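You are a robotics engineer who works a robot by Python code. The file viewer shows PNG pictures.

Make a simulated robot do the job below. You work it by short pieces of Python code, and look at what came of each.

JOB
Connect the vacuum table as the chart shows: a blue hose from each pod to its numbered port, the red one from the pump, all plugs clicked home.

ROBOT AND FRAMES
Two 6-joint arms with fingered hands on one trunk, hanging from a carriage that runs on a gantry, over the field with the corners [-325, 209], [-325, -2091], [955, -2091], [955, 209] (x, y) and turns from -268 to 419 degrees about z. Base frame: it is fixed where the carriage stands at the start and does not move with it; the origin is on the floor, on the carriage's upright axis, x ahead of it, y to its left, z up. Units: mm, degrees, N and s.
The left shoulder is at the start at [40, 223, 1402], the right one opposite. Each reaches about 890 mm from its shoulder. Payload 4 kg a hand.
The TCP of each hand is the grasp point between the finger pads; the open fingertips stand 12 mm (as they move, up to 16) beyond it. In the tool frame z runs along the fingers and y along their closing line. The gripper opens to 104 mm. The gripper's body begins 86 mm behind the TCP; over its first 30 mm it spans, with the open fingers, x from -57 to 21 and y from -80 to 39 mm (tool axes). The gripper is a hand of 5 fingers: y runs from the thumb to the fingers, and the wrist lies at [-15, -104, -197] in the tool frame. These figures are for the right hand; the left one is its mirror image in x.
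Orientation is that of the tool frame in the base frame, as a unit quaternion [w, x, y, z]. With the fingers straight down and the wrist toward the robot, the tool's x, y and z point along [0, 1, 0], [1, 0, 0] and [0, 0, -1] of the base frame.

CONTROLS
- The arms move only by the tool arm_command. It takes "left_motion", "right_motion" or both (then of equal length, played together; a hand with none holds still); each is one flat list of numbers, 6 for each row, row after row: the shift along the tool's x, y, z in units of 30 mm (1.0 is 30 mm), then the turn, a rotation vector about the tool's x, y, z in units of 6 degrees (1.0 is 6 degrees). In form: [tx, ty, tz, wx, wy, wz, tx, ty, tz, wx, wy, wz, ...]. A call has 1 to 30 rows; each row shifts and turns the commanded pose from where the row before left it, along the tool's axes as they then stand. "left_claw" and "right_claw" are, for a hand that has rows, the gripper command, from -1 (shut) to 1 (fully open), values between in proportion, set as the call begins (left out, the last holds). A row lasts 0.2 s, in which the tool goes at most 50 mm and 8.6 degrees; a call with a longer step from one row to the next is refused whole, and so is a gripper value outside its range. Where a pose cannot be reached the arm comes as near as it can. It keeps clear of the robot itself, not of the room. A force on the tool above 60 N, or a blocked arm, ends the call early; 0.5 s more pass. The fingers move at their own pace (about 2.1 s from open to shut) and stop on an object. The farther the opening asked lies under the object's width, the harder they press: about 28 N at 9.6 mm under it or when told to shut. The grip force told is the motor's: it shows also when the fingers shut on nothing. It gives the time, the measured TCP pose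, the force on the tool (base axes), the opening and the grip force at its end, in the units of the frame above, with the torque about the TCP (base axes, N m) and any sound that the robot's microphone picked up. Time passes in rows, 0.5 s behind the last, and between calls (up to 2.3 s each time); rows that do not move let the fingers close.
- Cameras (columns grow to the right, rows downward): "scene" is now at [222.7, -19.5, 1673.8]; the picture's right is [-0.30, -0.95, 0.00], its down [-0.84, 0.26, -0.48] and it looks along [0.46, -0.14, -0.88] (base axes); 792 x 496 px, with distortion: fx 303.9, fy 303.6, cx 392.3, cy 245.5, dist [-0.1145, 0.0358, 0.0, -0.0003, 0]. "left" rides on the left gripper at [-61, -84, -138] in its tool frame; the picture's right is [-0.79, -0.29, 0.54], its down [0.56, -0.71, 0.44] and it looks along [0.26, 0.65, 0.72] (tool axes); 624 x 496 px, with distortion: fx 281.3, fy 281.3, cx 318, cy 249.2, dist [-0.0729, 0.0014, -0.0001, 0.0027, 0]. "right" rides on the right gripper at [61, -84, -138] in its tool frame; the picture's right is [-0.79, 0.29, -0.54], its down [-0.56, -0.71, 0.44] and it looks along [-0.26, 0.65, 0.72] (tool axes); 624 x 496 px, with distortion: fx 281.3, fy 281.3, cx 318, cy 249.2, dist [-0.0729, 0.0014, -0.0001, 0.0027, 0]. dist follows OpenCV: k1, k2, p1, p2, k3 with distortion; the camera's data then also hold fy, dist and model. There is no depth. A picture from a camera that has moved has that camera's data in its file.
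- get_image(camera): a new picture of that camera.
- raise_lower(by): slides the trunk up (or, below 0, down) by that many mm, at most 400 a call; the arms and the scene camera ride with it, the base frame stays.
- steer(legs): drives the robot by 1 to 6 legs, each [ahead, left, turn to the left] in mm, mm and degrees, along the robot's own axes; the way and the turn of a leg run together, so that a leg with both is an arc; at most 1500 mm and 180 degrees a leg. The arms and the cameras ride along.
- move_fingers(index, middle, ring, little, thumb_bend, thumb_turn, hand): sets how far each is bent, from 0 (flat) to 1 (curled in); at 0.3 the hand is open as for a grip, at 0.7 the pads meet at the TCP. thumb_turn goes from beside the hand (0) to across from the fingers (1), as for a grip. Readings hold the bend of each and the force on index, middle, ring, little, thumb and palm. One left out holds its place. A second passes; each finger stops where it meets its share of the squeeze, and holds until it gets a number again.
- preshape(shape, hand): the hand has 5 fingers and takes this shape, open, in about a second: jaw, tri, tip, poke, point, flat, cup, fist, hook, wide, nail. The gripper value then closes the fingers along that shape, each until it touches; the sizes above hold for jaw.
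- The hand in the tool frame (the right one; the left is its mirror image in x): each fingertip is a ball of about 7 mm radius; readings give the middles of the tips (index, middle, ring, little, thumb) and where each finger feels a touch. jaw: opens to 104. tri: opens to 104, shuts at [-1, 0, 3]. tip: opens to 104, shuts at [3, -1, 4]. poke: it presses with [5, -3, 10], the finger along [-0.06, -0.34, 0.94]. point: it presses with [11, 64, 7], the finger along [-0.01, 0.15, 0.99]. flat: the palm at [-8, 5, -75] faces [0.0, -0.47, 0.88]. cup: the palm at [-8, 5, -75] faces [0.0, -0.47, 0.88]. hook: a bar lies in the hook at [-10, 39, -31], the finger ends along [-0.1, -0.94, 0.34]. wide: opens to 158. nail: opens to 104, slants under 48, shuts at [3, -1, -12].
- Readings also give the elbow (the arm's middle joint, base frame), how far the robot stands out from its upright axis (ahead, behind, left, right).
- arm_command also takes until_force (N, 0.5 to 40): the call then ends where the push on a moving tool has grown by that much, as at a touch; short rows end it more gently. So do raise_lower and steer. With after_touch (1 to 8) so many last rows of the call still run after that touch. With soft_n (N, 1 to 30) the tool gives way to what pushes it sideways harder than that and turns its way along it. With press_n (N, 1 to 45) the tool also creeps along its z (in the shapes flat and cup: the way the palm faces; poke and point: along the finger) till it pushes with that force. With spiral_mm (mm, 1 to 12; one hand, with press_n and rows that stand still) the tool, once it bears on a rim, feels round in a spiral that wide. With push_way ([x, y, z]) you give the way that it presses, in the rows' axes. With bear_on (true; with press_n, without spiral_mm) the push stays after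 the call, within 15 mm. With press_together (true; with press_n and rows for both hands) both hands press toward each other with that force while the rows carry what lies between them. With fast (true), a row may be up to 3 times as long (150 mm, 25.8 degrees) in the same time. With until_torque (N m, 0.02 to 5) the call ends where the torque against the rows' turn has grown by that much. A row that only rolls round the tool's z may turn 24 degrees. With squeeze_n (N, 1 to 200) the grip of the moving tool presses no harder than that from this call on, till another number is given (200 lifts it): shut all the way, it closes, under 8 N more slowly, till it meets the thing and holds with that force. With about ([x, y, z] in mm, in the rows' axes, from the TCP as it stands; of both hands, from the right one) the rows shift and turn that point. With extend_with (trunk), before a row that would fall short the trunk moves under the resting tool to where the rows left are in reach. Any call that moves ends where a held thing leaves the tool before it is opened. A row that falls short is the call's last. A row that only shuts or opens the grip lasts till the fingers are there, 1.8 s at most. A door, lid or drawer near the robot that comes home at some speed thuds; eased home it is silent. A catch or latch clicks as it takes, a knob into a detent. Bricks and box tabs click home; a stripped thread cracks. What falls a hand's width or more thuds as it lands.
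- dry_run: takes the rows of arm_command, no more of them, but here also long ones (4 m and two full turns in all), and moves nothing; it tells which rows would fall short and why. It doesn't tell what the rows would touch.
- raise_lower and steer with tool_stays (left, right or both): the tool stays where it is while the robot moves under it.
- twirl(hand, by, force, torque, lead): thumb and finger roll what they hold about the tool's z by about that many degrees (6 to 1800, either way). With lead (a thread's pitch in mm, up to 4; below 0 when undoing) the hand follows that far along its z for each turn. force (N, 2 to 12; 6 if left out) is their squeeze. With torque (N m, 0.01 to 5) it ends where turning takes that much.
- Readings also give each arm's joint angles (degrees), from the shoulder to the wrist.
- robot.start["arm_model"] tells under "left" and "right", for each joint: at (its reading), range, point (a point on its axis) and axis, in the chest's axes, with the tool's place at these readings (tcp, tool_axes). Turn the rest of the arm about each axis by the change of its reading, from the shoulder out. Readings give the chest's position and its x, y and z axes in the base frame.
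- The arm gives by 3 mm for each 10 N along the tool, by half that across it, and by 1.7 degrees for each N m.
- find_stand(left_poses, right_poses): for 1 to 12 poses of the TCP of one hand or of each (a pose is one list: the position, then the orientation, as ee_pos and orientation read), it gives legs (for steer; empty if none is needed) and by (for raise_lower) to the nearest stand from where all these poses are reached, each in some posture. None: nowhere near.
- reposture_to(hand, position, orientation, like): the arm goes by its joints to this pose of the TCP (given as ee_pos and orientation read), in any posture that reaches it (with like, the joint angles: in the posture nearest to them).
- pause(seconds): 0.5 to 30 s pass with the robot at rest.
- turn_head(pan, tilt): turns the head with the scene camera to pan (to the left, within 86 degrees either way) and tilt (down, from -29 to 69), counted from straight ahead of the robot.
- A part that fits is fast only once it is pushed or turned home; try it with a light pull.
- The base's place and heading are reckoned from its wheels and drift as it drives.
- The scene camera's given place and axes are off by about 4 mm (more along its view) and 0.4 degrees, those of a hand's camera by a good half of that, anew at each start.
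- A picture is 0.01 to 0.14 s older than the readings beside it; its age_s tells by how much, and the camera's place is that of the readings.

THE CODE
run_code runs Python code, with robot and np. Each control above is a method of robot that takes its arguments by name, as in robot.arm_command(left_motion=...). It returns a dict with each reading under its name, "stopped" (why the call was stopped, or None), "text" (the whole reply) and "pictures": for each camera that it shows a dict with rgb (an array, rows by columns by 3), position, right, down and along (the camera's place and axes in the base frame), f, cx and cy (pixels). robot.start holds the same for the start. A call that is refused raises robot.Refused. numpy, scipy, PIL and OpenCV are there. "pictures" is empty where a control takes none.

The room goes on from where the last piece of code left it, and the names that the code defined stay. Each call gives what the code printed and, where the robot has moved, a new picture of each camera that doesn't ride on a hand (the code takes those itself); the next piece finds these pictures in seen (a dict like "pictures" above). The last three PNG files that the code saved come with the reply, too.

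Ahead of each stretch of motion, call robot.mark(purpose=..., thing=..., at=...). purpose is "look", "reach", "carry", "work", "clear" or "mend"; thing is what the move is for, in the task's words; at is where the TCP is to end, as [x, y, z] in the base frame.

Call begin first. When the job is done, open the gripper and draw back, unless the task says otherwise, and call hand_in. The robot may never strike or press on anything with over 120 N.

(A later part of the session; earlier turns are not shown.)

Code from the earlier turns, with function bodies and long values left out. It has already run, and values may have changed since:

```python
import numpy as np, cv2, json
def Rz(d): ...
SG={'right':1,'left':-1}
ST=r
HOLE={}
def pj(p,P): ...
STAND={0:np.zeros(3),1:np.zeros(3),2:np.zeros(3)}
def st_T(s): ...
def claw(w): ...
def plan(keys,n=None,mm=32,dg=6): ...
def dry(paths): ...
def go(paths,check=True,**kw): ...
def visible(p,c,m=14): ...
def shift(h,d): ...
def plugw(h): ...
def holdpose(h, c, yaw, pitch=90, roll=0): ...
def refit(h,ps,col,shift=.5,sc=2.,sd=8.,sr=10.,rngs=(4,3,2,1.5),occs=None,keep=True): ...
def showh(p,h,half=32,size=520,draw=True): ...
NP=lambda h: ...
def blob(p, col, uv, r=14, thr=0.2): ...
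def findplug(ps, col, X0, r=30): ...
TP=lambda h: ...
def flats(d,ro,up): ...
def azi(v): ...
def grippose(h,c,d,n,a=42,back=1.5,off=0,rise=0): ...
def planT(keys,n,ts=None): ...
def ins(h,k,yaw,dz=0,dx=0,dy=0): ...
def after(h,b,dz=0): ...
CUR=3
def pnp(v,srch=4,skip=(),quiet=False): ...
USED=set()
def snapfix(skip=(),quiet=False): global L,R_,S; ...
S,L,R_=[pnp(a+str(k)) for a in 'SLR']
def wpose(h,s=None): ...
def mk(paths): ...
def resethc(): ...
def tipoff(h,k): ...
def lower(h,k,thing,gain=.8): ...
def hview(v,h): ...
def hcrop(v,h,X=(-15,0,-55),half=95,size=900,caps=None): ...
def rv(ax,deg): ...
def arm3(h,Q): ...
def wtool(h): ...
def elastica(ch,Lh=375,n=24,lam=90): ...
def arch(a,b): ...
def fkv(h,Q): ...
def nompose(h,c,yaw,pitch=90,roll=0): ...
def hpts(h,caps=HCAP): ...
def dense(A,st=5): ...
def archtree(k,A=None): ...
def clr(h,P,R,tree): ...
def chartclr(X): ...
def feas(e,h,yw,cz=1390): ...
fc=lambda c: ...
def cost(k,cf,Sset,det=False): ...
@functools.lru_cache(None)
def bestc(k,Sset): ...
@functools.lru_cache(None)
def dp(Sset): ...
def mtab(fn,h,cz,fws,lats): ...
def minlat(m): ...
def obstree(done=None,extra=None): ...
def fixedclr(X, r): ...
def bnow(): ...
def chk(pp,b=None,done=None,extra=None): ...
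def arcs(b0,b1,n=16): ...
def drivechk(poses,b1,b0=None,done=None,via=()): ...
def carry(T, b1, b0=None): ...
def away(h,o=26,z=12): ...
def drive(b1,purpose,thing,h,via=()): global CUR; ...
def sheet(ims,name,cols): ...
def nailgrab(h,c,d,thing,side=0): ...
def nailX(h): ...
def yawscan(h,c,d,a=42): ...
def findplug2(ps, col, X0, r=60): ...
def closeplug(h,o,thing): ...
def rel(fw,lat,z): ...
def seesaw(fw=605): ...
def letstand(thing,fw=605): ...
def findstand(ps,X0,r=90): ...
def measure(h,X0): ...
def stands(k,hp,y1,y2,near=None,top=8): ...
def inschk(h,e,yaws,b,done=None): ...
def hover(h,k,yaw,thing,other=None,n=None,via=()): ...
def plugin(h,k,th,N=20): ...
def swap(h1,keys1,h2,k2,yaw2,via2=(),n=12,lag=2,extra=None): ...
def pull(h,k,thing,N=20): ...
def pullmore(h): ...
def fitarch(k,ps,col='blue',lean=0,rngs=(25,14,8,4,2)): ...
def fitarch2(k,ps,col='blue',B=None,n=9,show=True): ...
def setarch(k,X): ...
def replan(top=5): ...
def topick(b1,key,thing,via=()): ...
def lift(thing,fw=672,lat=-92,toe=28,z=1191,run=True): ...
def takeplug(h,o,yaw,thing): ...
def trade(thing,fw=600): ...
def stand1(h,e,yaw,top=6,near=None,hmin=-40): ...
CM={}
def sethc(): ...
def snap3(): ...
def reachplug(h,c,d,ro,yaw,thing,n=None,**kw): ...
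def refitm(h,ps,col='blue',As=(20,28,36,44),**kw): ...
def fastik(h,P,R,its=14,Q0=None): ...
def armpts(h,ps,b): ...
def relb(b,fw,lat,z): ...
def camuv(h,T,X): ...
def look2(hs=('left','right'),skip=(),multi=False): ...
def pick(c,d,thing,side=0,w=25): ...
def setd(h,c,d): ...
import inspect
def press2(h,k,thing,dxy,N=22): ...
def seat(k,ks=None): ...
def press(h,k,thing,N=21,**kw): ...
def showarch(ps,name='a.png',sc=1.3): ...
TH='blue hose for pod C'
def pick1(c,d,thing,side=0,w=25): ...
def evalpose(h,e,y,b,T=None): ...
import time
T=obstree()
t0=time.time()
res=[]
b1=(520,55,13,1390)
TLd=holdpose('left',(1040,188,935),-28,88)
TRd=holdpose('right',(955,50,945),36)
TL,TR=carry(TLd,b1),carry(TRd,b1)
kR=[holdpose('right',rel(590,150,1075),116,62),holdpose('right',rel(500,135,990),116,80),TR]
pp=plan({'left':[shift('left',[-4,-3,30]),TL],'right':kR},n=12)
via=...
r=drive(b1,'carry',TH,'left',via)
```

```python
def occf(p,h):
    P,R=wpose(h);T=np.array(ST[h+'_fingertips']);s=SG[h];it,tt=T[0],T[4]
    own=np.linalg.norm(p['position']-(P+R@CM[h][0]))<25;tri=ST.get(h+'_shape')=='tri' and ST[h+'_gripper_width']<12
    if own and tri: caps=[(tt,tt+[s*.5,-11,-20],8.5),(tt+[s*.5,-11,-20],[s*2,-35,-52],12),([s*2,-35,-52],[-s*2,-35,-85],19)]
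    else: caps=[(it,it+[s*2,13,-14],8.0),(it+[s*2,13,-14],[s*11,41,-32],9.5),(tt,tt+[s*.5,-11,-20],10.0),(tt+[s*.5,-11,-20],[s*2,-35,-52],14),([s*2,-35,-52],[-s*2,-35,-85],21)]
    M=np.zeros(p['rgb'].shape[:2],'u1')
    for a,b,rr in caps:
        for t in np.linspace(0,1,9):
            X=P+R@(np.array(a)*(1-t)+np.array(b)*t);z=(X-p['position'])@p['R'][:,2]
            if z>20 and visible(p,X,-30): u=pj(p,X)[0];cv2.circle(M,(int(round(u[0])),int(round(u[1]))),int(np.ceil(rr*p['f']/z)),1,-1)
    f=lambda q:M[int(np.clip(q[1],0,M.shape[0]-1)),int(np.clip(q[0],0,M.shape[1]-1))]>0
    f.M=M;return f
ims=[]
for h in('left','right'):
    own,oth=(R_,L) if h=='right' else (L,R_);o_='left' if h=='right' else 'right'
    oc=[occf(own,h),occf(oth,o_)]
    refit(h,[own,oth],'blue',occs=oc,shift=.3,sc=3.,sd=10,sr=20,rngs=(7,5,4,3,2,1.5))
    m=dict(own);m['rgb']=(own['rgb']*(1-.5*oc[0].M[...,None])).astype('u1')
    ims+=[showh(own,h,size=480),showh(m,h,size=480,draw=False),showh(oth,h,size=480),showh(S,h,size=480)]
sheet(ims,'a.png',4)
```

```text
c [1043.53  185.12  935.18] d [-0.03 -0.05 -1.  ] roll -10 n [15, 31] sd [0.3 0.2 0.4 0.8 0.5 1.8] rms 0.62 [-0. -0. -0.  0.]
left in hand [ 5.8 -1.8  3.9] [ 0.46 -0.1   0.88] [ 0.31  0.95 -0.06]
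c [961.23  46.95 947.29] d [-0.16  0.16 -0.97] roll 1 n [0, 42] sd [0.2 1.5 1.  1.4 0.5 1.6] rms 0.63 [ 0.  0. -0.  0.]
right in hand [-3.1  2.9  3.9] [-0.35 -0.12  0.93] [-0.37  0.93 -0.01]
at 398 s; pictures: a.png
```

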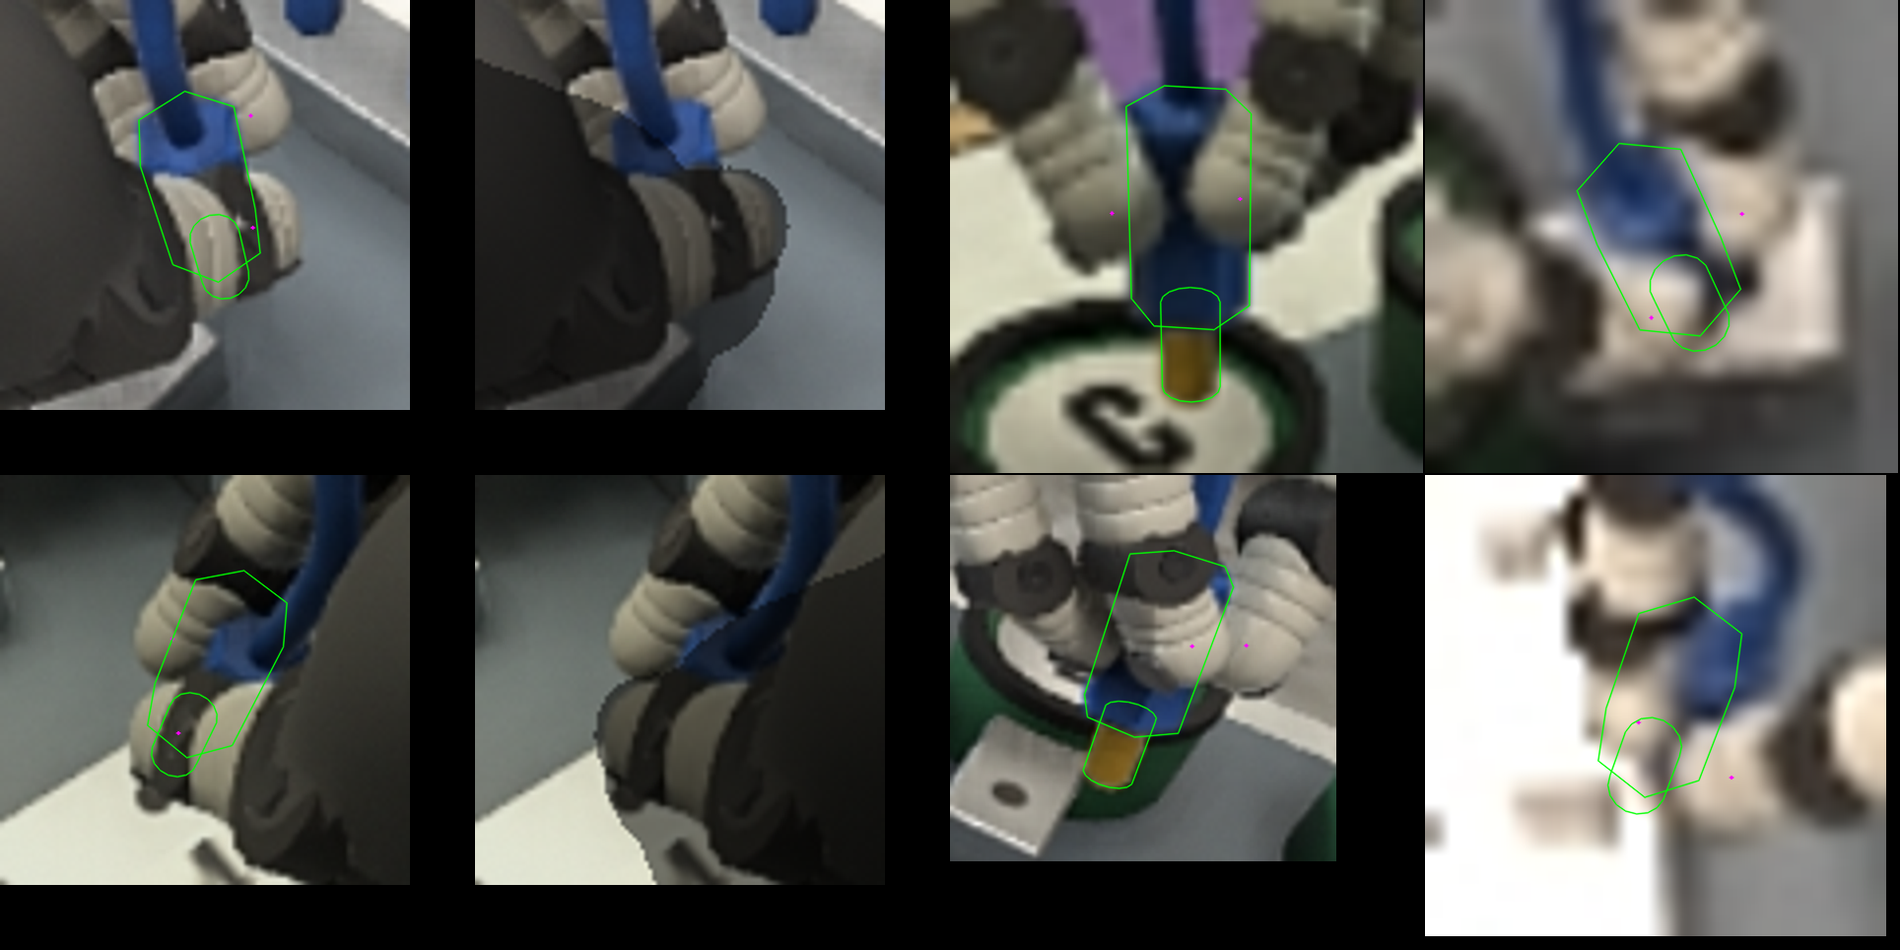

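```python
src=inspect.getsource(occf).replace("[s*2,-35,-52],12),([s*2,-35,-52],[-s*2,-35,-85],19)","[s*2,-35,-52],8.5),([s*2,-35,-52],[-s*2,-35,-85],14)")
exec(src)
setd('right',(-6,-1.8,5),(-.36,-.1,.93))
ims=[]
for h in('left','right'):
    own,oth=(R_,L) if h=='right' else (L,R_);o_='left' if h=='right' else 'right'
    oc=[occf(own,h),occf(oth,o_)]
    refit(h,[own,oth],'blue',occs=oc,shift=.3,sc=3.,sd=10,sr=30,rngs=(5,4,3,2,1.5))
    m=dict(own);m['rgb']=(own['rgb']*(1-.5*oc[0].M[...,None])).astype('u1')
    ims+=[showh(own,h,size=480),showh(m,h,size=480,draw=False),showh(oth,h,size=480),showh(S,h,size=480)]
sheet(ims,'a.png',4)
```

```text
c [1043.44  185.11  935.3 ] d [-0.04 -0.06 -1.  ] roll -1 n [24, 30] sd [0.3 0.2 0.3 0.6 0.5 1.1] rms 0.56 [-0. -0.  0.  0.]
left in hand [ 5.7 -1.9  3.8] [ 0.45 -0.1   0.89] [ 0.32  0.94 -0.06]
c [961.18  41.35 943.91] d [-0.17  0.23 -0.96] roll -6 n [11, 38] sd [0.2 0.3 0.3 1.  0.6 2.3] rms 0.89 [ 0.2 -0.1  0.1  0.2]
right in hand [-8.6 -0.6  4. ] [-0.29 -0.09  0.95] [0.07 0.99 0.11]
at 398 s; pictures: a.png
```

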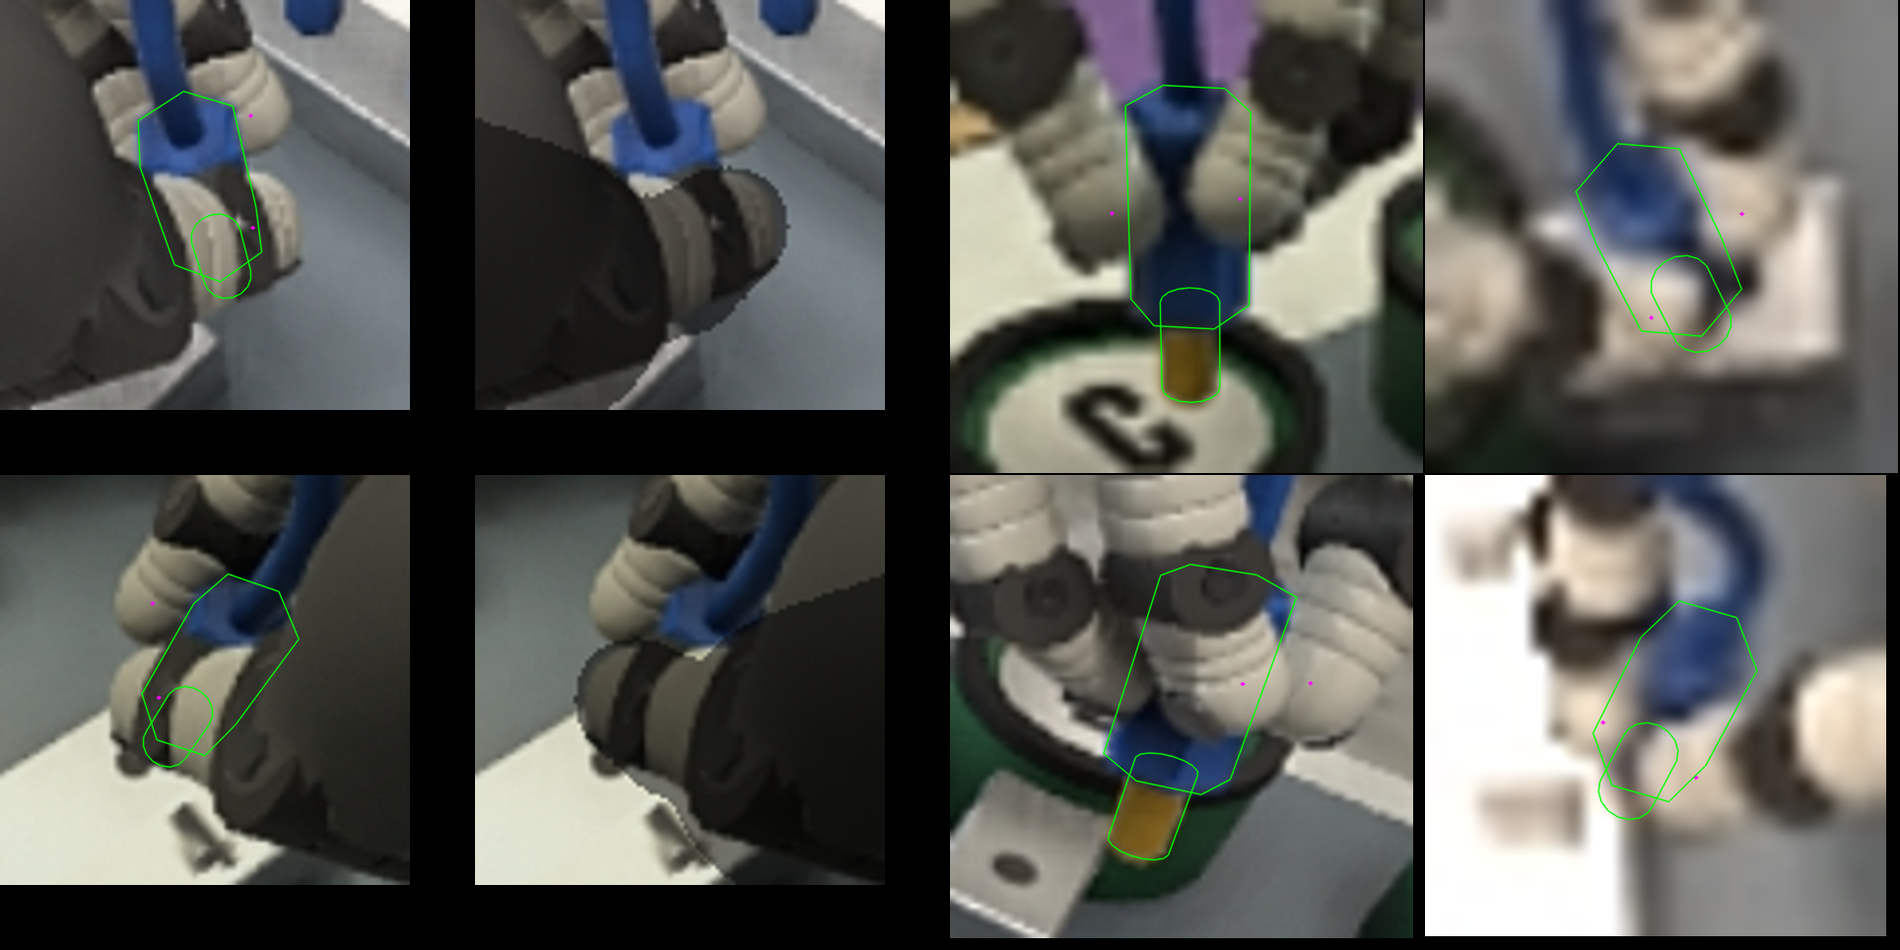

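```python
b=bnow()
inschk('left','C',range(-44,-15,4),b);inschk('right','4',range(24,62,6),b)
```

```text
left C [(-44, 'm9', 'J4 19', 'h38', 'f14'), (-40, 'm7', 'J4 36', 'h43', 'f14'), (-36, 'm6', 'J4 43', 'h46', 'f15'), (-32, 'm4', 'J4 49', 'h48', 'f15'), (-28, 'm3', 'J4 54', 'h48', 'f16'), (-24, 'm1', 'J4 58', 'h49', 'f17'), (-20, 'm0', 'J4 61', 'h50', 'f18'), (-16, 'm-1', 'J4 64', 'h51', 'f18')]
right 4 [(24, 'm-13', 'J4 100', 'h39', 'f85'), (30, 'm-11', 'J4 100', 'h37', 'f87'), (36, 'm-8', 'J4 99', 'h35', 'f90'), (42, 'm-6', 'J4 98', 'h30', 'f94'), (48, 'm-4', 'J4 97', 'h25', 'f97'), (54, 'm-2', 'J4 95', 'h20', 'f95'), (60, 'm-1', 'J4 93', 'h16', 'f93')]
at 398 s; pictures: none, as the robot has not moved
```

```python
hover('left','C',-33,'blue plug to pod C');
```

```text
left marg [1, 2, 3, 4, 5] J4min 57 J6 -82 -73
   hoses [78, 77, 68, 58, 53] 
   fixed [53, 55, 48, 38, 31]
left err [-1.6  0.3 -0.5] 0.3 deg
>> left joints allow a turn about the tool's z of: [20.0, -10.0]
left P [1073.   184.6  885.8] F [0.5, 0.3, 0.3] w 5.6 g 27.9 tips [-6.3, 4.4, 3.6] [-0.4, -12.2, 3.2] ff [9.8, 18.8, 0.0, 0.0, 25.7, 0.1] q [31.1, -10.7, 0.0, 59.1, 38.4, -74.0, -38.9]
S131 n [ 0.01 -0.05  0.1   0.01 -0.02 -0.04] {'1': 0.1, '2': 0.1, '3': 0.0, '4': 0.1, '5': 0.1, 'B': 0.1, 'E': 0.0}
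L131 n [-1.15  0.4  -0.29 -0.06 -0.03  0.08] {'3': 0.4, '4': 0.1, '5': 0.2, 'B': 0.2, 'F': 1.1}
R131 n [-0.25 -1.04  0.24  0.02 -0.02 -0.03] {'1': 0.2, '2': 0.1, '3': 0.1, 'A': 0.0, 'B': 0.3, 'F': 0.2}
c [1073.77  188.95  880.37] d [-0.01  0.03 -1.  ] roll 1 n [25, 26] sd [0.3 0.2 0.4 0.7 0.6 1.2] rms 0.66 [ 0.1  0.1  0.1 -0.1]
left in hand [ 5.7 -2.1  3.6] [ 0.46 -0.12  0.88] [ 0.31  0.95 -0.03]
tip (array([-1.7,  1.9, 12.2]), array([-0.01,  0.03, -1.  ]))
at 400 s; pictures: scene, a.png, b.png
```

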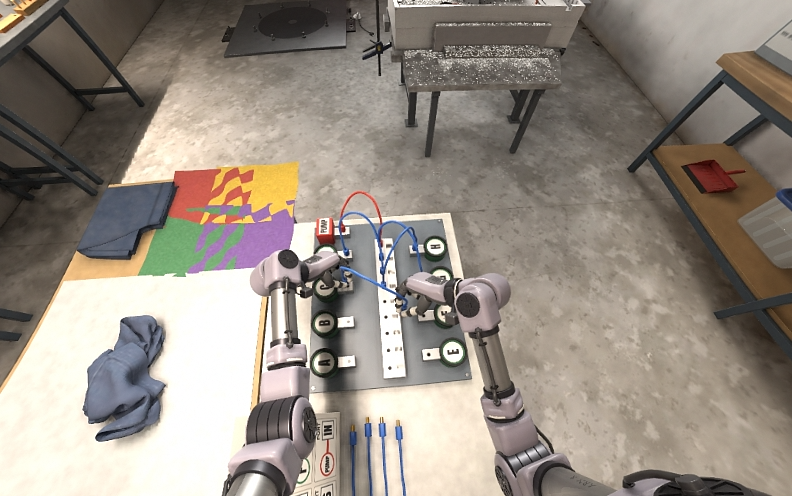

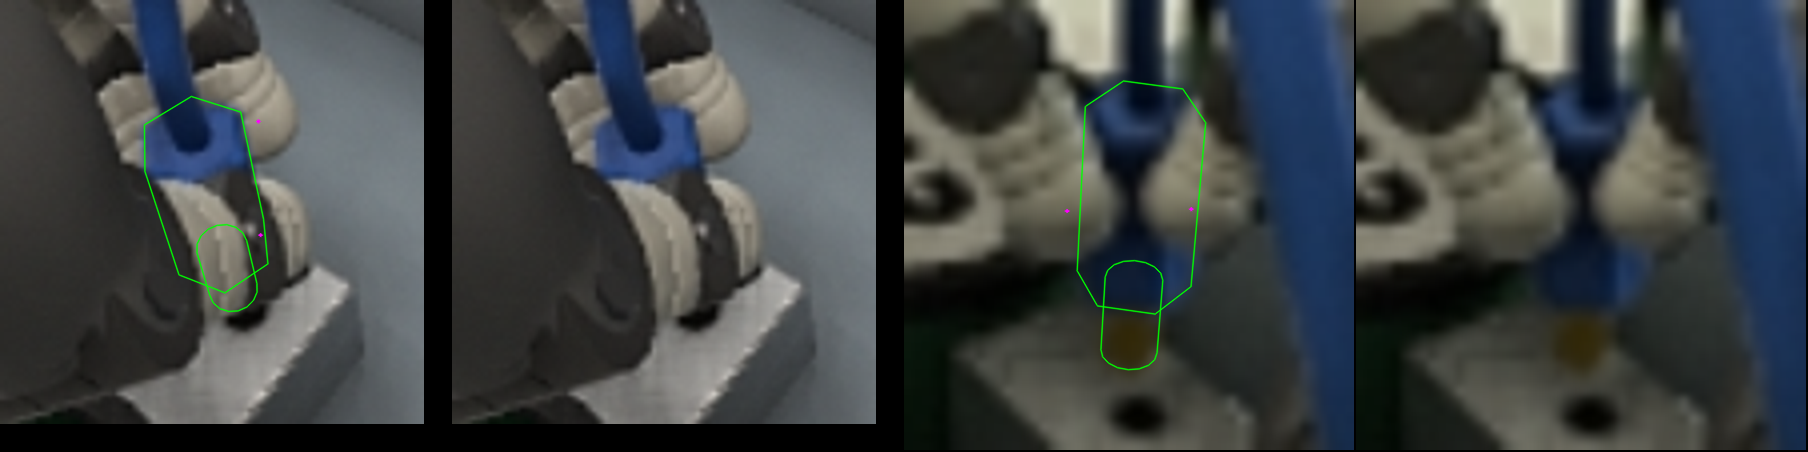

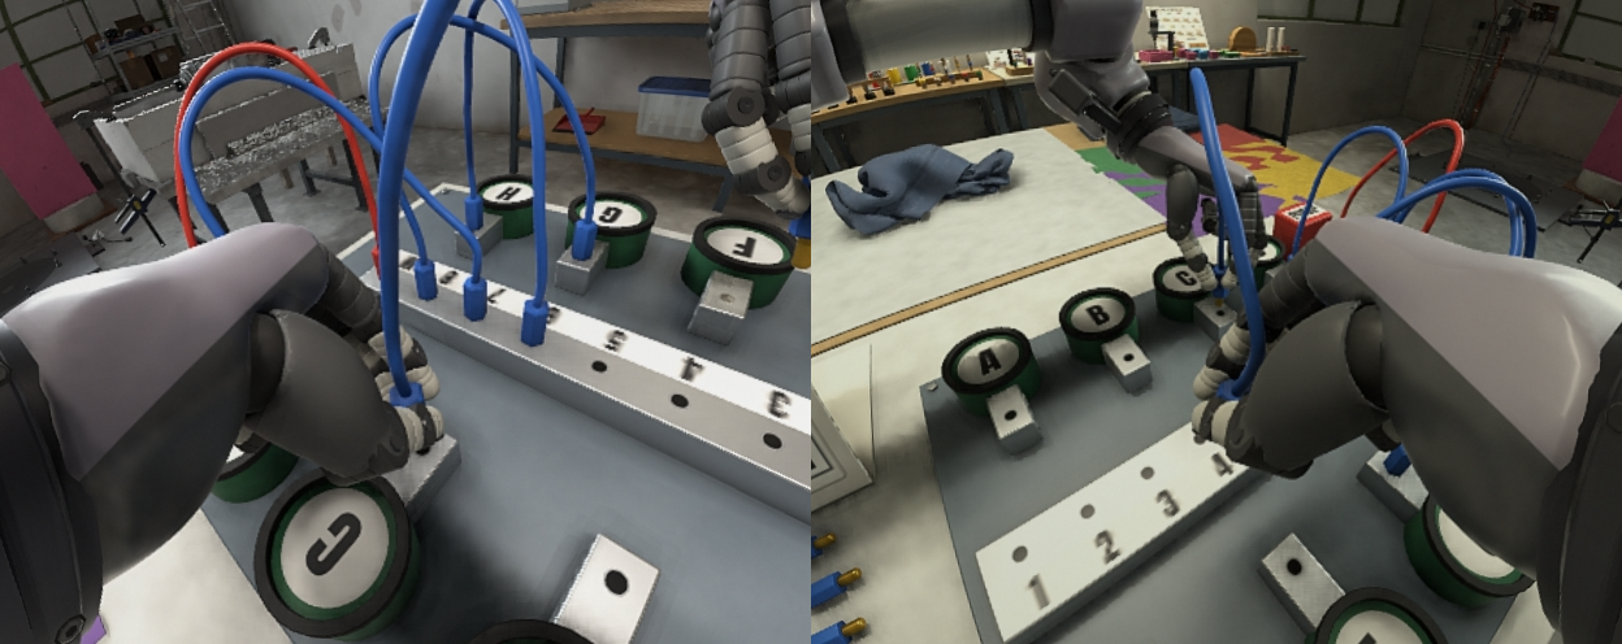

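```python
ok=plugin('left','C','the blue plug in pod C',N=21);print(ok)
```

```text
STOPPED: stopped in row 7 (left hand): the force on the tool changed by as much as was asked; the commanded pose now lies on the row's line, as far along as the tool got
left err [ 0.7 -0.2  6.4] 0.4 deg
>> left joints allow a turn about the tool's z of: [10.0, -20.0]
>> stopped in row 7 (left hand): the force on the tool changed by as much as was asked; the commanded pose now lies on the row's line, as far along as the tool got
left P [1075.3  183.7  865.7] F [1.0, 0.6, -0.1] w 5.6 g 28.1 tips [-6.3, 4.4, 3.6] [-2.3, -12.7, 1.7] ff [9.6, 20.1, 0.0, 0.0, 26.2, 0.1] q [33.3, -9.9, 0.0, 51.6, 41.4, -70.1, -42.5]
tip (array([ 0.5, -0.2, -8.6]), array([-0.01,  0.01, -1.  ]))
side [ 1.   0.6 -0.1] [-0.3 -1.5]
left P [1078.5  184.   863.6] F [-6.4, 1.3, 20.3] w 5.5 g 27.6 tips [-6.3, 4.4, 3.6] [-3.5, -12.8, 2.2] ff [12.0, 14.8, 0.1, 0.0, 29.4, 0.1] q [33.9, -9.8, 0.0, 49.9, 42.1, -69.1, -43.5]
tip (array([  3.8,   0. , -10.7]), array([-0.01,  0.  , -1.  ]))
False
at 403 s; pictures: scene, a.png
```

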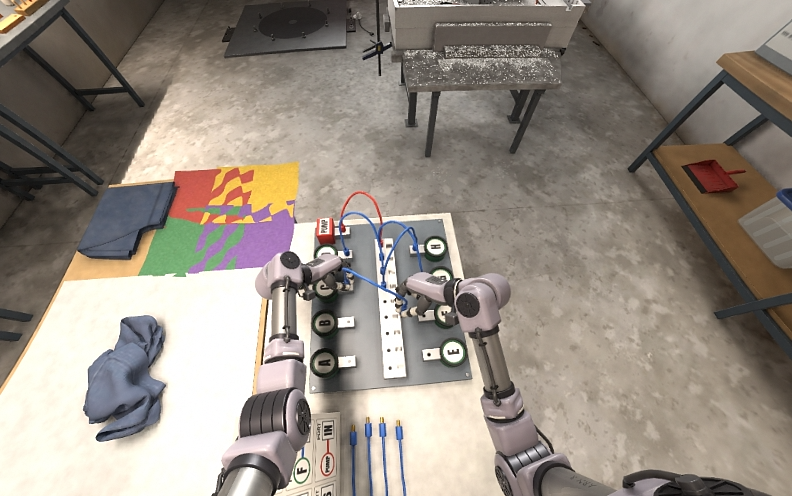

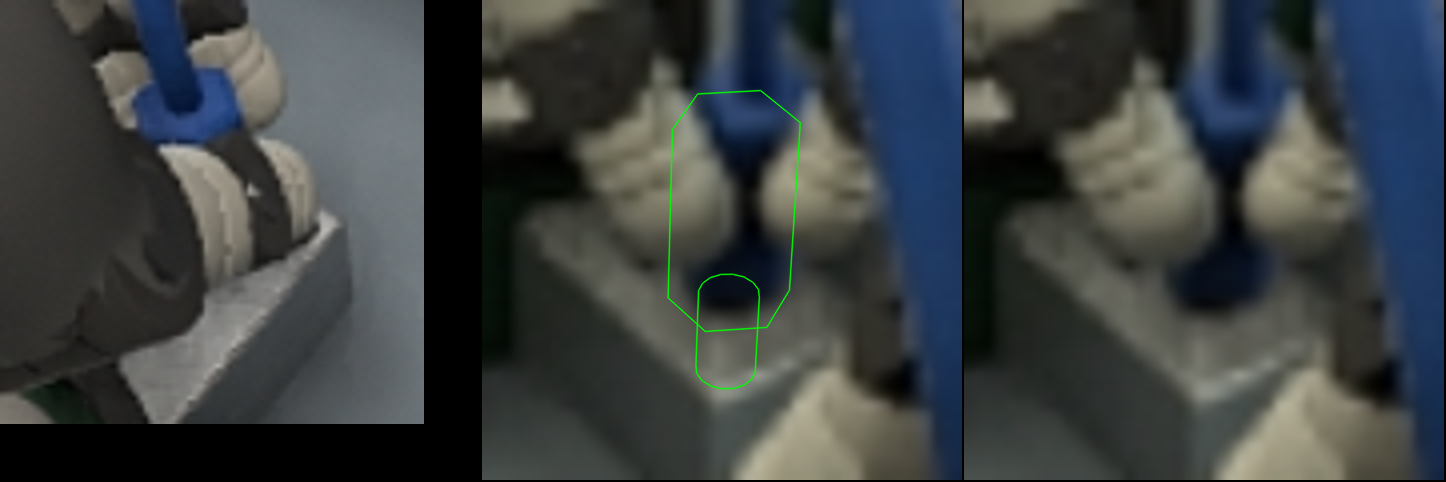

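```python
def press(h,k,thing,N=21,**kw):
    P,R=wpose(h);A,_=st_T(STAND[CUR]);F=A@np.array(ST[h+'_contact_force']);z=R[:,2]
    u=(P-rel(40,SG[h]*223,0))[:2];u/=np.linalg.norm(u)
    dxy=0.4*F[:2]+(z[:2]*0.08*(-z[2])-0.12*u)*max(0,N-F[2])
    n=np.linalg.norm(dxy);dxy=dxy*min(1,3.5/max(n,1e-6));print('side',F.round(1),dxy.round(1))
    return press2(h,k,thing,dxy,N)
def pull(h,k,thing,N=20):
    P,R=wpose(h);A,_=st_T(STAND[CUR]);F=A@np.array(ST[h+'_contact_force']);dz=F[2]*.45+2.5
    u=(P-rel(40,SG[h]*223,0))[:2];u/=np.linalg.norm(u)
    dl=np.r_[F[:2]*0.2+0.1*u*F[2],dz]
    robot.mark(purpose='work',thing='light pull on '+thing,at=(P+[0,0,2]).round(0).tolist())
    r=go({h:[(P+dl*t,R) for t in(.45,.8,1)]},check=False);f=ST[h+'_contact_force'][2]
    if f>-2: f=pullmore(h)
    print('tip',tipoff(h,k));return f
th='the blue plug in pod C'
ok=press2('left','C',th,np.array([-3.2,0.3]),22);print(ok)
if ok: print(pull('left','C',th));USED.add('C')
seat('C')
```

```text
heard snap
left P [1074.3  181.9  859.7] F [0.4, 1.0, 12.5] w 5.3 g 27.9 tips [-6.3, 4.4, 3.6] [-3.3, -12.4, 1.9] ff [12.0, 18.8, 0.0, 0.0, 26.6, 0.0] q [33.3, -9.7, 0.0, 50.1, 42.3, -68.7, -44.0]
tip (array([ -0.1,  -2. , -14.5]), array([ 0.  ,  0.01, -1.  ]))
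>> heard: snap
True
left err [-2.5  1.  -7.8] 0.3 deg
>> left joints allow a turn about the tool's z of: [10.0, -20.0]
left P [1073.1  182.9  860. ] F [5.3, 1.0, -4.2] w 4.9 g 28.7 tips [-6.3, 4.4, 3.6] [-2.1, -12.5, 1.6] ff [10.9, 19.7, 0.0, 0.0, 22.7, 0.0] q [32.8, -9.9, 0.0, 51.3, 41.6, -69.2, -43.4]
tip (array([ -1.4,  -0.9, -14.2]), array([ 0.  ,  0.01, -1.  ]))
-4.2
at 406 s; pictures: scene, a.png
```

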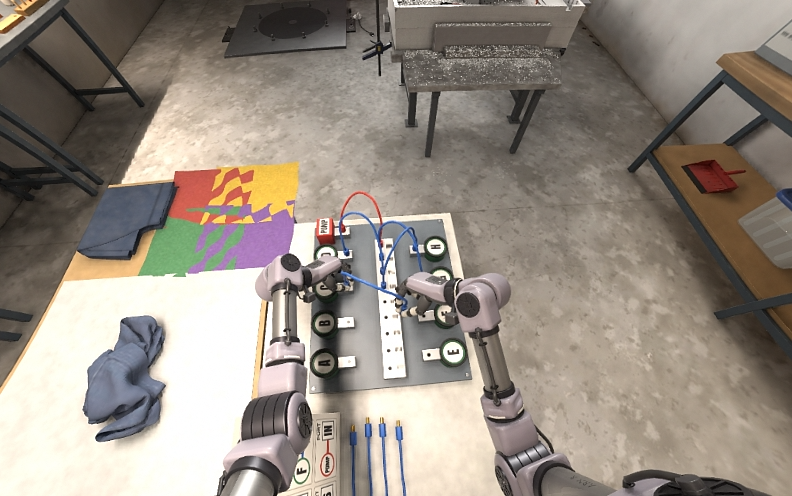

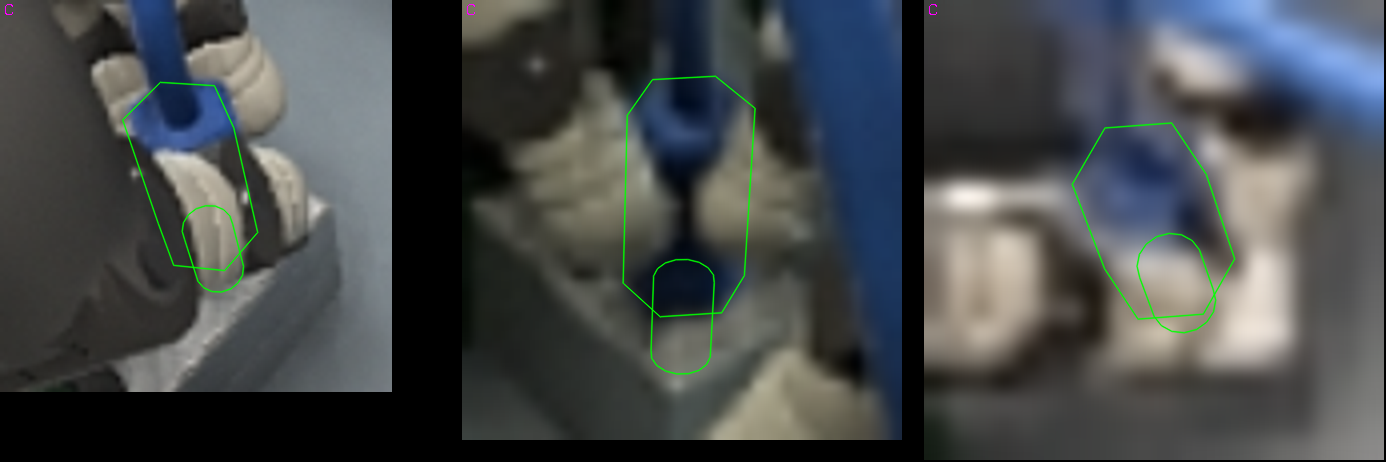

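```python
def hosenow(k,h,n=9):
    # rough present shape of the hose between socket k and the plug in hand h
    c,d,u=plugw(h);A=HOLE[k]+[0,0,28.4];B=c-d*14.2;best=None
    for s in np.arange(60,400,4.):
        t=np.linspace(0,1,60)[:,None];X=(1-t)**3*A+3*t*(1-t)**2*(A+[0,0,s])+3*t*t*(1-t)*(B-d*s)+t**3*B
        if np.linalg.norm(np.diff(X,axis=0),axis=1).sum()>=376: break
    return X
XC=hosenow('C','right');Tn=obstree(None,XC[:32])
for b2 in ((540,0,30,1390),(550,-30,35,1390),(560,-60,42,1390),(540,-20,38,1390),(570,-20,40,1390)):
    print(b2);inschk('right','4',(20,28,36,44),b2)
    for c,y in(((990,215,925),-25),((970,215,960),-10),((940,200,960),0)):
        Tl=nompose('left',c,y);o_,mg,Q=armpts('left',[Tl],b2);X=o_[0][0]@Rz(b2[2]).T+[b2[0],b2[1],b2[3]]
        print('   ',c,y,'m',mg.round(),'J4',Q[0,2].round(),'fix',round(fixedclr(X,o_[0][1])),'h',round((Tn.query(X)[0]-o_[0][1]-3).min()),camuv('left',Tl,HOLE['4']+[0,0,30]))
```

```text
(540, 0, 30, 1390)
right 4 [(20, 'm-11', 'J4 106', 'h39', 'f84'), (28, 'm-7', 'J4 107', 'h38', 'f86'), (36, 'm-2', 'J4 108', 'h35', 'f90'), (44, 'm0', 'J4 108', 'h28', 'f95')]
    (990, 215, 925) -25 m [-1.] J4 69.0 fix 43 h 51 (432, 277, 'dist', 292)
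    (970, 215, 960) -10 m [-7.] J4 92.0 fix 72 h 77 (432, 309, 'dist', 313)
    (940, 200, 960) 0 m [-13.] J4 105.0 fix 45 h 97 (418, 306, 'dist', 309)
(550, -30, 35, 1390)
right 4 [(20, 'm-12', 'J4 106', 'h39', 'f84'), (28, 'm-8', 'J4 108', 'h38', 'f86'), (36, 'm-4', 'J4 109', 'h35', 'f90'), (44, 'm0', 'J4 109', 'h28', 'f95')]
    (990, 215, 925) -25 m [-0.] J4 61.0 fix 57 h 51 (432, 277, 'dist', 292)
    (970, 215, 960) -10 m [-7.] J4 87.0 fix 83 h 77 (432, 309, 'dist', 313)
    (940, 200, 960) 0 m [-12.] J4 101.0 fix 45 h 97 (418, 306, 'dist', 309)
(560, -60, 42, 1390)
right 4 [(20, 'm-12', 'J4 106', 'h39', 'f84'), (28, 'm-8', 'J4 108', 'h38', 'f86'), (36, 'm-4', 'J4 110', 'h35', 'f90'), (44, 'm0', 'J4 110', 'h28', 'f95')]
    (990, 215, 925) -25 m [0.] J4 46.0 fix 62 h 51 (432, 277, 'dist', 292)
    (970, 215, 960) -10 m [-8.] J4 78.0 fix 88 h 77 (432, 309, 'dist', 313)
    (940, 200, 960) 0 m [-13.] J4 94.0 fix 45 h 97 (418, 306, 'dist', 309)
(540, -20, 38, 1390)
right 4 [(20, 'm-6', 'J4 108', 'h39', 'f84'), (28, 'm-2', 'J4 109', 'h38', 'f86'), (36, 'm1', 'J4 110', 'h35', 'f90'), (44, 'm6', 'J4 110', 'h28', 'f95')]
    (990, 215, 925) -25 m [-2.] J4 53.0 fix 60 h 51 (432, 277, 'dist', 292)
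    (970, 215, 960) -10 m [-11.] J4 82.0 fix 88 h 77 (432, 309, 'dist', 313)
    (940, 200, 960) 0 m [-17.] J4 96.0 fix 45 h 97 (418, 306, 'dist', 309)
(570, -20, 40, 1390)
right 4 [(20, 'm-10', 'J4 111', 'h39', 'f84'), (28, 'm-6', 'J4 113', 'h38', 'f86'), (36, 'm-1', 'J4 114', 'h35', 'f90'), (44, 'm3', 'J4 114', 'h28', 'f95')]
    (990, 215, 925) -25 m [-6.] J4 61.0 fix 62 h 51 (432, 277, 'dist', 292)
    (970, 215, 960) -10 m [-13.] J4 87.0 fix 88 h 77 (432, 309, 'dist', 313)
    (940, 200, 960) 0 m [-18.] J4 100.0 fix 45 h 97 (418, 306, 'dist', 309)
at 406 s; pictures: none, as the robot has not moved
```

```python
res=[]
for hd in (20,26,32,38,45):
  for x in range(440,581,35):
    for y in range(-90,91,30):
        b=(x,y,hd,1390);rr=evalpose('right','4',38,b,T)
        if rr[0]>=4: res.append((np.hypot(x-523,y-57)+4*abs(hd-12),b,np.round(rr)))
res.sort(key=lambda r:r[0])
for r_ in res[:10]: print(r_)
def obsearch(h,b,X,cands,Tn,top=6,b0=None):
    out=[];ps=[nompose(h,c,y,p) for c,y,p in cands];o_,mg,Q=armpts(h,ps,b)
    if b0 is not None: o0,mg0,Q0=armpts(h,ps,b0)
    for i,(cd,Tl) in enumerate(zip(cands,ps)):
        uv=camuv(h,Tl,X)
        if uv is None or mg[i]<2 or Q[i,2]<25 or (b0 is not None and (mg0[i]<2 or Q0[i,2]<25)): continue
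        u=uv[0] if h=='left' else 636-uv[0]
        if not(370<u<590 and 60<uv[1]<430): continue
        W=o_[i][0]@Rz(b[2]).T+[b[0],b[1],b[3]];f=fixedclr(W,o_[i][1]);hc=(Tn.query(W)[0]-o_[i][1]-3).min()
        if b0 is not None: f=min(f,fixedclr(o0[i][0]@Rz(b0[2]).T+[b0[0],b0[1],b0[3]],o0[i][1]))
        if f>35 and hc>25: out.append((round(np.linalg.norm(Tl[0]-wpose(h)[0])+.5*uv[3]),cd,round(mg[i]),round(Q[i,2]),round(f),round(hc),uv))
    out.sort(key=lambda r:r[0]);[print('  ',r) for r in out[:top]]
cands=[((x,y,z),yw,p) for x in(960,1000,1040) for y in(220,255,290) for z in(925,970) for yw in(-45,-30,-15) for p in(90,78)]
for r_ in res[:3]:
    print(r_[1]);obsearch('left',r_[1],HOLE['4']+[0,0,30],cands,Tn,4,bnow())
```

```text
(np.float64(67.4682957019364), (510, 90, 20, 1390), array([  7., 106.,  34., 257.]))
(np.float64(69.34166406412633), (510, 60, 26, 1390), array([  9., 107.,  34., 257.]))
(np.float64(71.66106403010389), (545, 90, 20, 1390), array([  4., 110.,  34., 257.]))
(np.float64(78.20360331117452), (545, 60, 26, 1390), array([  5., 112.,  34., 257.]))
(np.float64(80.0936586256442), (475, 60, 20, 1390), array([  5.,  98.,  34., 257.]))
(np.float64(90.2494635168428), (475, 90, 20, 1390), array([ 10., 100.,  34., 257.]))
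(np.float64(91.4682957019364), (510, 90, 26, 1390), array([ 15., 109.,  34., 257.]))
(np.float64(93.34166406412633), (510, 60, 32, 1390), array([ 15., 111.,  34., 257.]))
(np.float64(95.66106403010389), (545, 90, 26, 1390), array([ 11., 114.,  34., 257.]))
(np.float64(102.20360331117452), (545, 60, 32, 1390), array([ 11., 115.,  34., 257.]))
(510, 90, 20, 1390)
   (294, ((1040, 220, 970), -45, 90), 5, 45, 37, 34, (428, 295, 'dist', 337))
(510, 60, 26, 1390)
(545, 90, 20, 1390)
at 406 s; pictures: none, as the robot has not moved
```

```python
cands=[((x,y,z),yw,p) for x in(960,1000,1040,1080) for y in(240,280,320,360) for z in(950,1000,1050,1100) for yw in(-50,-35,-20,-5) for p in(90,75,60)]
for b2 in ((515,57,25,1390),(500,40,27,1390)):
    print(b2);inschk('right','4',(30,38,44),b2);obsearch('left',b2,HOLE['4']+[0,0,30],cands,Tn,8,bnow())
```

```text
(515, 57, 25, 1390)
right 4 [(30, 'm2', 'J4 107', 'h37', 'f87'), (38, 'm6', 'J4 107', 'h34', 'f91'), (44, 'm9', 'J4 106', 'h28', 'f95')]
   (267, ((1080, 240, 950), -35, 75), 2, 43, 42, 44, (534, 269, 'dist', 311))
   (279, ((1040, 240, 950), -50, 75), 3, 44, 36, 43, (449, 234, 'dist', 324))
   (302, ((1080, 280, 950), -50, 60), 3, 44, 38, 76, (514, 164, 'dist', 331))
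   (405, ((1080, 240, 1050), -50, 75), 3, 41, 53, 88, (474, 293, 'dist', 403))
(500, 40, 27, 1390)
right 4 [(30, 'm3', 'J4 105', 'h37', 'f87'), (38, 'm6', 'J4 105', 'h34', 'f91'), (44, 'm9', 'J4 104', 'h28', 'f95')]
   (332, ((1080, 240, 1000), -35, 75), 2, 39, 50, 63, (519, 299, 'dist', 350))
   (341, ((1040, 240, 1000), -50, 75), 3, 39, 43, 62, (445, 263, 'dist', 361))
   (358, ((1080, 280, 1000), -50, 60), 3, 39, 42, 95, (513, 198, 'dist', 366))
   (421, ((1080, 280, 1050), -50, 60), 2, 48, 40, 118, (512, 226, 'dist', 405))
at 406 s; pictures: none, as the robot has not moved
```

```python
b2=(512,50,25,1390);inschk('right','4',(30,38,44),b2)
def obsride(h,b,X,cands,Tn,top=8,via=()):
    out=[];ps=[nompose(h,c,y,p) for c,y,p in cands];o_,mg,Q=armpts(h,ps,b);b0=bnow();bs=[];a=b0
    for w in list(via)+[b]: bs+=arcs(a,w,5);a=bs[-1]
    bs=[b0]+bs
    for i,(cd,Tl) in enumerate(zip(cands,ps)):
        uv=camuv(h,Tl,X)
        if uv is None or mg[i]<3 or Q[i,2]<25: continue
        u=uv[0] if h=='left' else 636-uv[0]
        if not(370<u<590 and 60<uv[1]<430): continue
        Ws=[o_[i][0]@Rz(q[2]).T+[q[0],q[1],q[3]] for q in bs];f=min(fixedclr(W,o_[i][1]) for W in Ws);hc=min((Tn.query(W)[0]-o_[i][1]-3).min() for W in Ws)
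        if f>35 and hc>25: out.append((round(np.linalg.norm(carry(Tl,b)[0]-wpose(h)[0])+.5*uv[3]-f),cd,round(mg[i]),round(Q[i,2]),round(f),round(hc),uv,carry(Tl,b)[0].round(0)))
    out.sort(key=lambda r:r[0]);[print('  ',r) for r in out[:top]]
cands=[((x,y,z),yw,p) for x in(960,990,1020,1050) for y in(270,300,330,360) for z in(950,1000,1050,1100) for yw in(-50,-35,-20,-5) for p in(90,75,60)]
obsride('left',b2,HOLE['4']+[0,0,30],cands,Tn)
```

```text
right 4 [(30, 'm1', 'J4 106', 'h37', 'f87'), (38, 'm5', 'J4 106', 'h34', 'f91'), (44, 'm7', 'J4 105', 'h28', 'f95')]
   (217, ((1020, 330, 950), -35, 90), 17, 25, 86, 27, (466, 238, 'dist', 401), array([1083.,  222.,  955.]))
   (233, ((1050, 330, 950), -50, 60), 8, 52, 59, 35, (481, 136, 'dist', 370), array([1110.,  214.,  956.]))
   (235, ((1050, 330, 1000), -50, 75), 13, 27, 130, 55, (460, 214, 'dist', 424), array([1112.,  215., 1006.]))
   (237, ((1050, 330, 950), -35, 75), 12, 45, 58, 40, (522, 202, 'dist', 377), array([1111.,  215.,  956.]))
   (244, ((1050, 300, 1000), -50, 75), 10, 38, 105, 37, (458, 229, 'dist', 402), array([1105.,  185., 1006.]))
   (244, ((1050, 330, 950), -35, 60), 3, 65, 37, 38, (549, 144, 'dist', 350), array([1110.,  214.,  956.]))
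   (247, ((1050, 360, 950), -35, 75), 16, 37, 74, 57, (527, 187, 'dist', 401), array([1118.,  244.,  956.]))
   (254, ((1050, 300, 1000), -35, 90), 13, 34, 98, 40, (467, 288, 'dist', 408), array([1106.,  186., 1005.]))
at 406 s; pictures: none, as the robot has not moved
```

```python
TLd=nompose('left',(1012,342,965),-30,88);TL=carry(TLd,b2);print(TL[0],camuv('left',TLd,HOLE['4']+[0,0,30]))
a=plan({'left':[away('left',28,14),TL]},n=7);pp={'left':[wpose('left')]*2+a['left']};chk(pp,extra=XC[8:40]);print(dry(pp))
drivechk({'left':TL,'right':wpose('right')},b2)
```

```text
[1077.43  235.59  970.4 ] (478, 243, 'dist', 413)
left marg [6, 6, 8, 10, 12, 14, 15, 16, 16] J4min 45 J6 -91 -69
   hoses [23, 23, 34, 40, 41, 36, 33, 37, 42] 
   fixed [15, 15, 10, 9, 23, 42, 56, 55, 53]
(True, ['every row is in reach'])
drive x max 524 y max 57
left drive hoses [85, 93, 101, 110, 119, 128, 137, 147, 156, 166, 176, 186, 196, 206] 
   fixed [53, 51, 48, 45, 43, 42, 40, 38, 36, 35, 34, 34, 33, 32]
right drive hoses [66, 64, 63, 62, 59, 55, 52, 50, 48, 48, 48, 50, 52, 55] 
   fixed [116, 118, 121, 124, 128, 131, 135, 139, 134, 130, 126, 121, 117, 112]
at 406 s; pictures: scene
```

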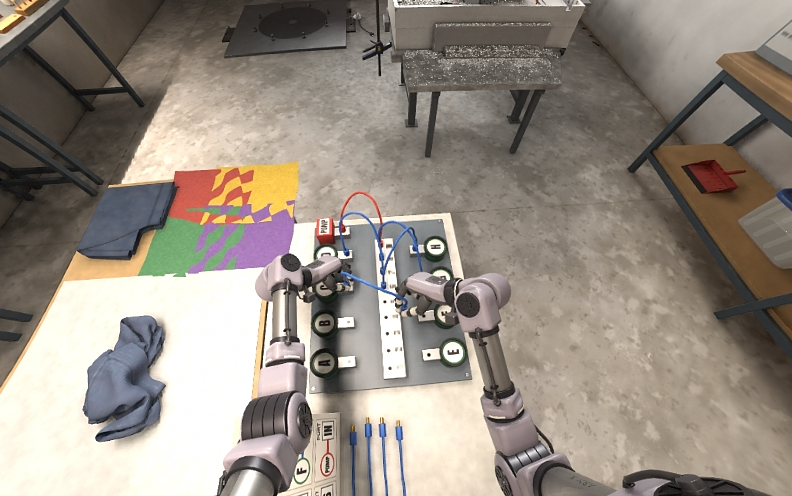

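```python
for cc,y,p in(((1025,335,985),-35,88),((1030,330,1000),-35,90),((1035,325,990),-40,86)):
    TLd=nompose('left',cc,y,p);TL=carry(TLd,b2);print(TL[0],camuv('left',TLd,HOLE['4']+[0,0,30]))
    a=plan({'left':[away('left',27,18),TL]},n=7);pp={'left':[wpose('left')]*2+a['left']};chk(pp,extra=XC[8:40])
    drivechk({'left':TL},b2)
```

```text
[1088.82  225.83  990.4 ] (465, 252, 'dist', 422)
left marg [6, 6, 8, 9, 12, 14, 15, 16, 17] J4min 43 J6 -93 -69
   hoses [23, 23, 34, 41, 34, 26, 29, 38, 45] 
   fixed [15, 15, 10, 14, 32, 55, 71, 78, 81]
drive x max 524 y max 57
left drive hoses [78, 86, 94, 102, 110, 119, 128, 138, 147, 157, 166, 176, 186, 196] 
   fixed [81, 80, 79, 77, 76, 74, 72, 70, 69, 68, 67, 66, 65, 65]
[1092.73  219.98 1005.3 ] (459, 268, 'dist', 430)
left marg [6, 6, 8, 10, 12, 14, 16, 17, 17] J4min 41 J6 -94 -69
   hoses [23, 23, 35, 41, 33, 24, 30, 41, 49] 
   fixed [15, 15, 9, 16, 37, 63, 77, 85, 89]
drive x max 524 y max 57
left drive hoses [79, 86, 94, 102, 110, 119, 128, 137, 146, 156, 165, 175, 184, 194] 
   fixed [89, 87, 86, 85, 84, 83, 82, 80, 79, 78, 77, 76, 76, 75]
[1096.46  213.66  995.49] (459, 249, 'dist', 419)
left marg [6, 6, 8, 10, 12, 14, 15, 15, 15] J4min 32 J6 -91 -69
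   hoses [23, 23, 34, 41, 34, 23, 26, 34, 41] 
   fixed [15, 15, 9, 15, 34, 59, 87, 110, 120]
drive x max 524 y max 57
left drive hoses [69, 76, 83, 91, 99, 107, 116, 125, 134, 143, 153, 162, 172, 181] 
   fixed [120, 118, 117, 115, 113, 111, 110, 108, 106, 104, 103, 102, 101, 99]
at 406 s; pictures: none, as the robot has not moved
```

```python
robot.mark(purpose='clear',thing='blue plug in pod C',at=TL[0].round(0).tolist())
r=go(pp,left_claw=claw(24))
if r:
    r=drive(b2,'carry','blue plug to port 4','right');look2(['right']);inschk('right','4',(26,32,38,44),bnow())
```

```text
left err [1.9 1.  2.5] 0.4 deg
>> left joints allow a turn about the tool's z of: [0.0, -70.0]
left P [1098.3  214.7  998. ] F [-1.1, 0.5, 0.2] w 24.9 g 0.1 tips [-6.8, 19.9, 3.9] [-0.1, -19.7, 2.4] ff [0.1, 0.0, 0.1, 0.1, 0.1, 0.0] q [57.9, -6.7, 0.0, 30.1, 48.4, -91.1, -49.6]
[ 512.6   50.8   24.9 1389.4]
S134 n [-0.13 -0.08 -0.31  0.02  0.04 -0.  ] {'1': 0.1, '2': 0.1, '3': 0.2, '5': 3.1, 'A': 0.2, 'B': 0.1, 'E': 0.2, 'F': 2.3}
L134 n [ 0.3   0.52 -0.25 -0.05 -0.01  0.02] {'1': 0.1, '2': 0.2, '3': 0.1, '4': 0.0, '5': 0.0, 'A': 0.1, 'B': 0.1, 'E': 0.1}
R134 n [-0.86 -0.81 -0.3  -0.02  0.11  0.  ] {'2': 0.4, '3': 0.1, '4': 0.2, '5': 0.2, 'A': 0.3}
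c [943.76 132.3  943.51] d [-0.23  0.12 -0.96] roll 23 n [16, 26] sd [0.2 0.3 0.5 0.9 1.3 2.2] rms 0.77 [ 0.1 -0.   0.1  0.1]
right in hand [-9.2 -0.5  4.2] [-0.31 -0.15  0.94] [-0.33  0.94  0.04]
right 4 [(26, 'm0', 'J4 107', 'h41', 'f83'), (32, 'm4', 'J4 107', 'h42', 'f85'), (38, 'm7', 'J4 107', 'h39', 'f88'), (44, 'm10', 'J4 106', 'h33', 'f91')]
at 412 s; pictures: scene, a.png, b.png
```

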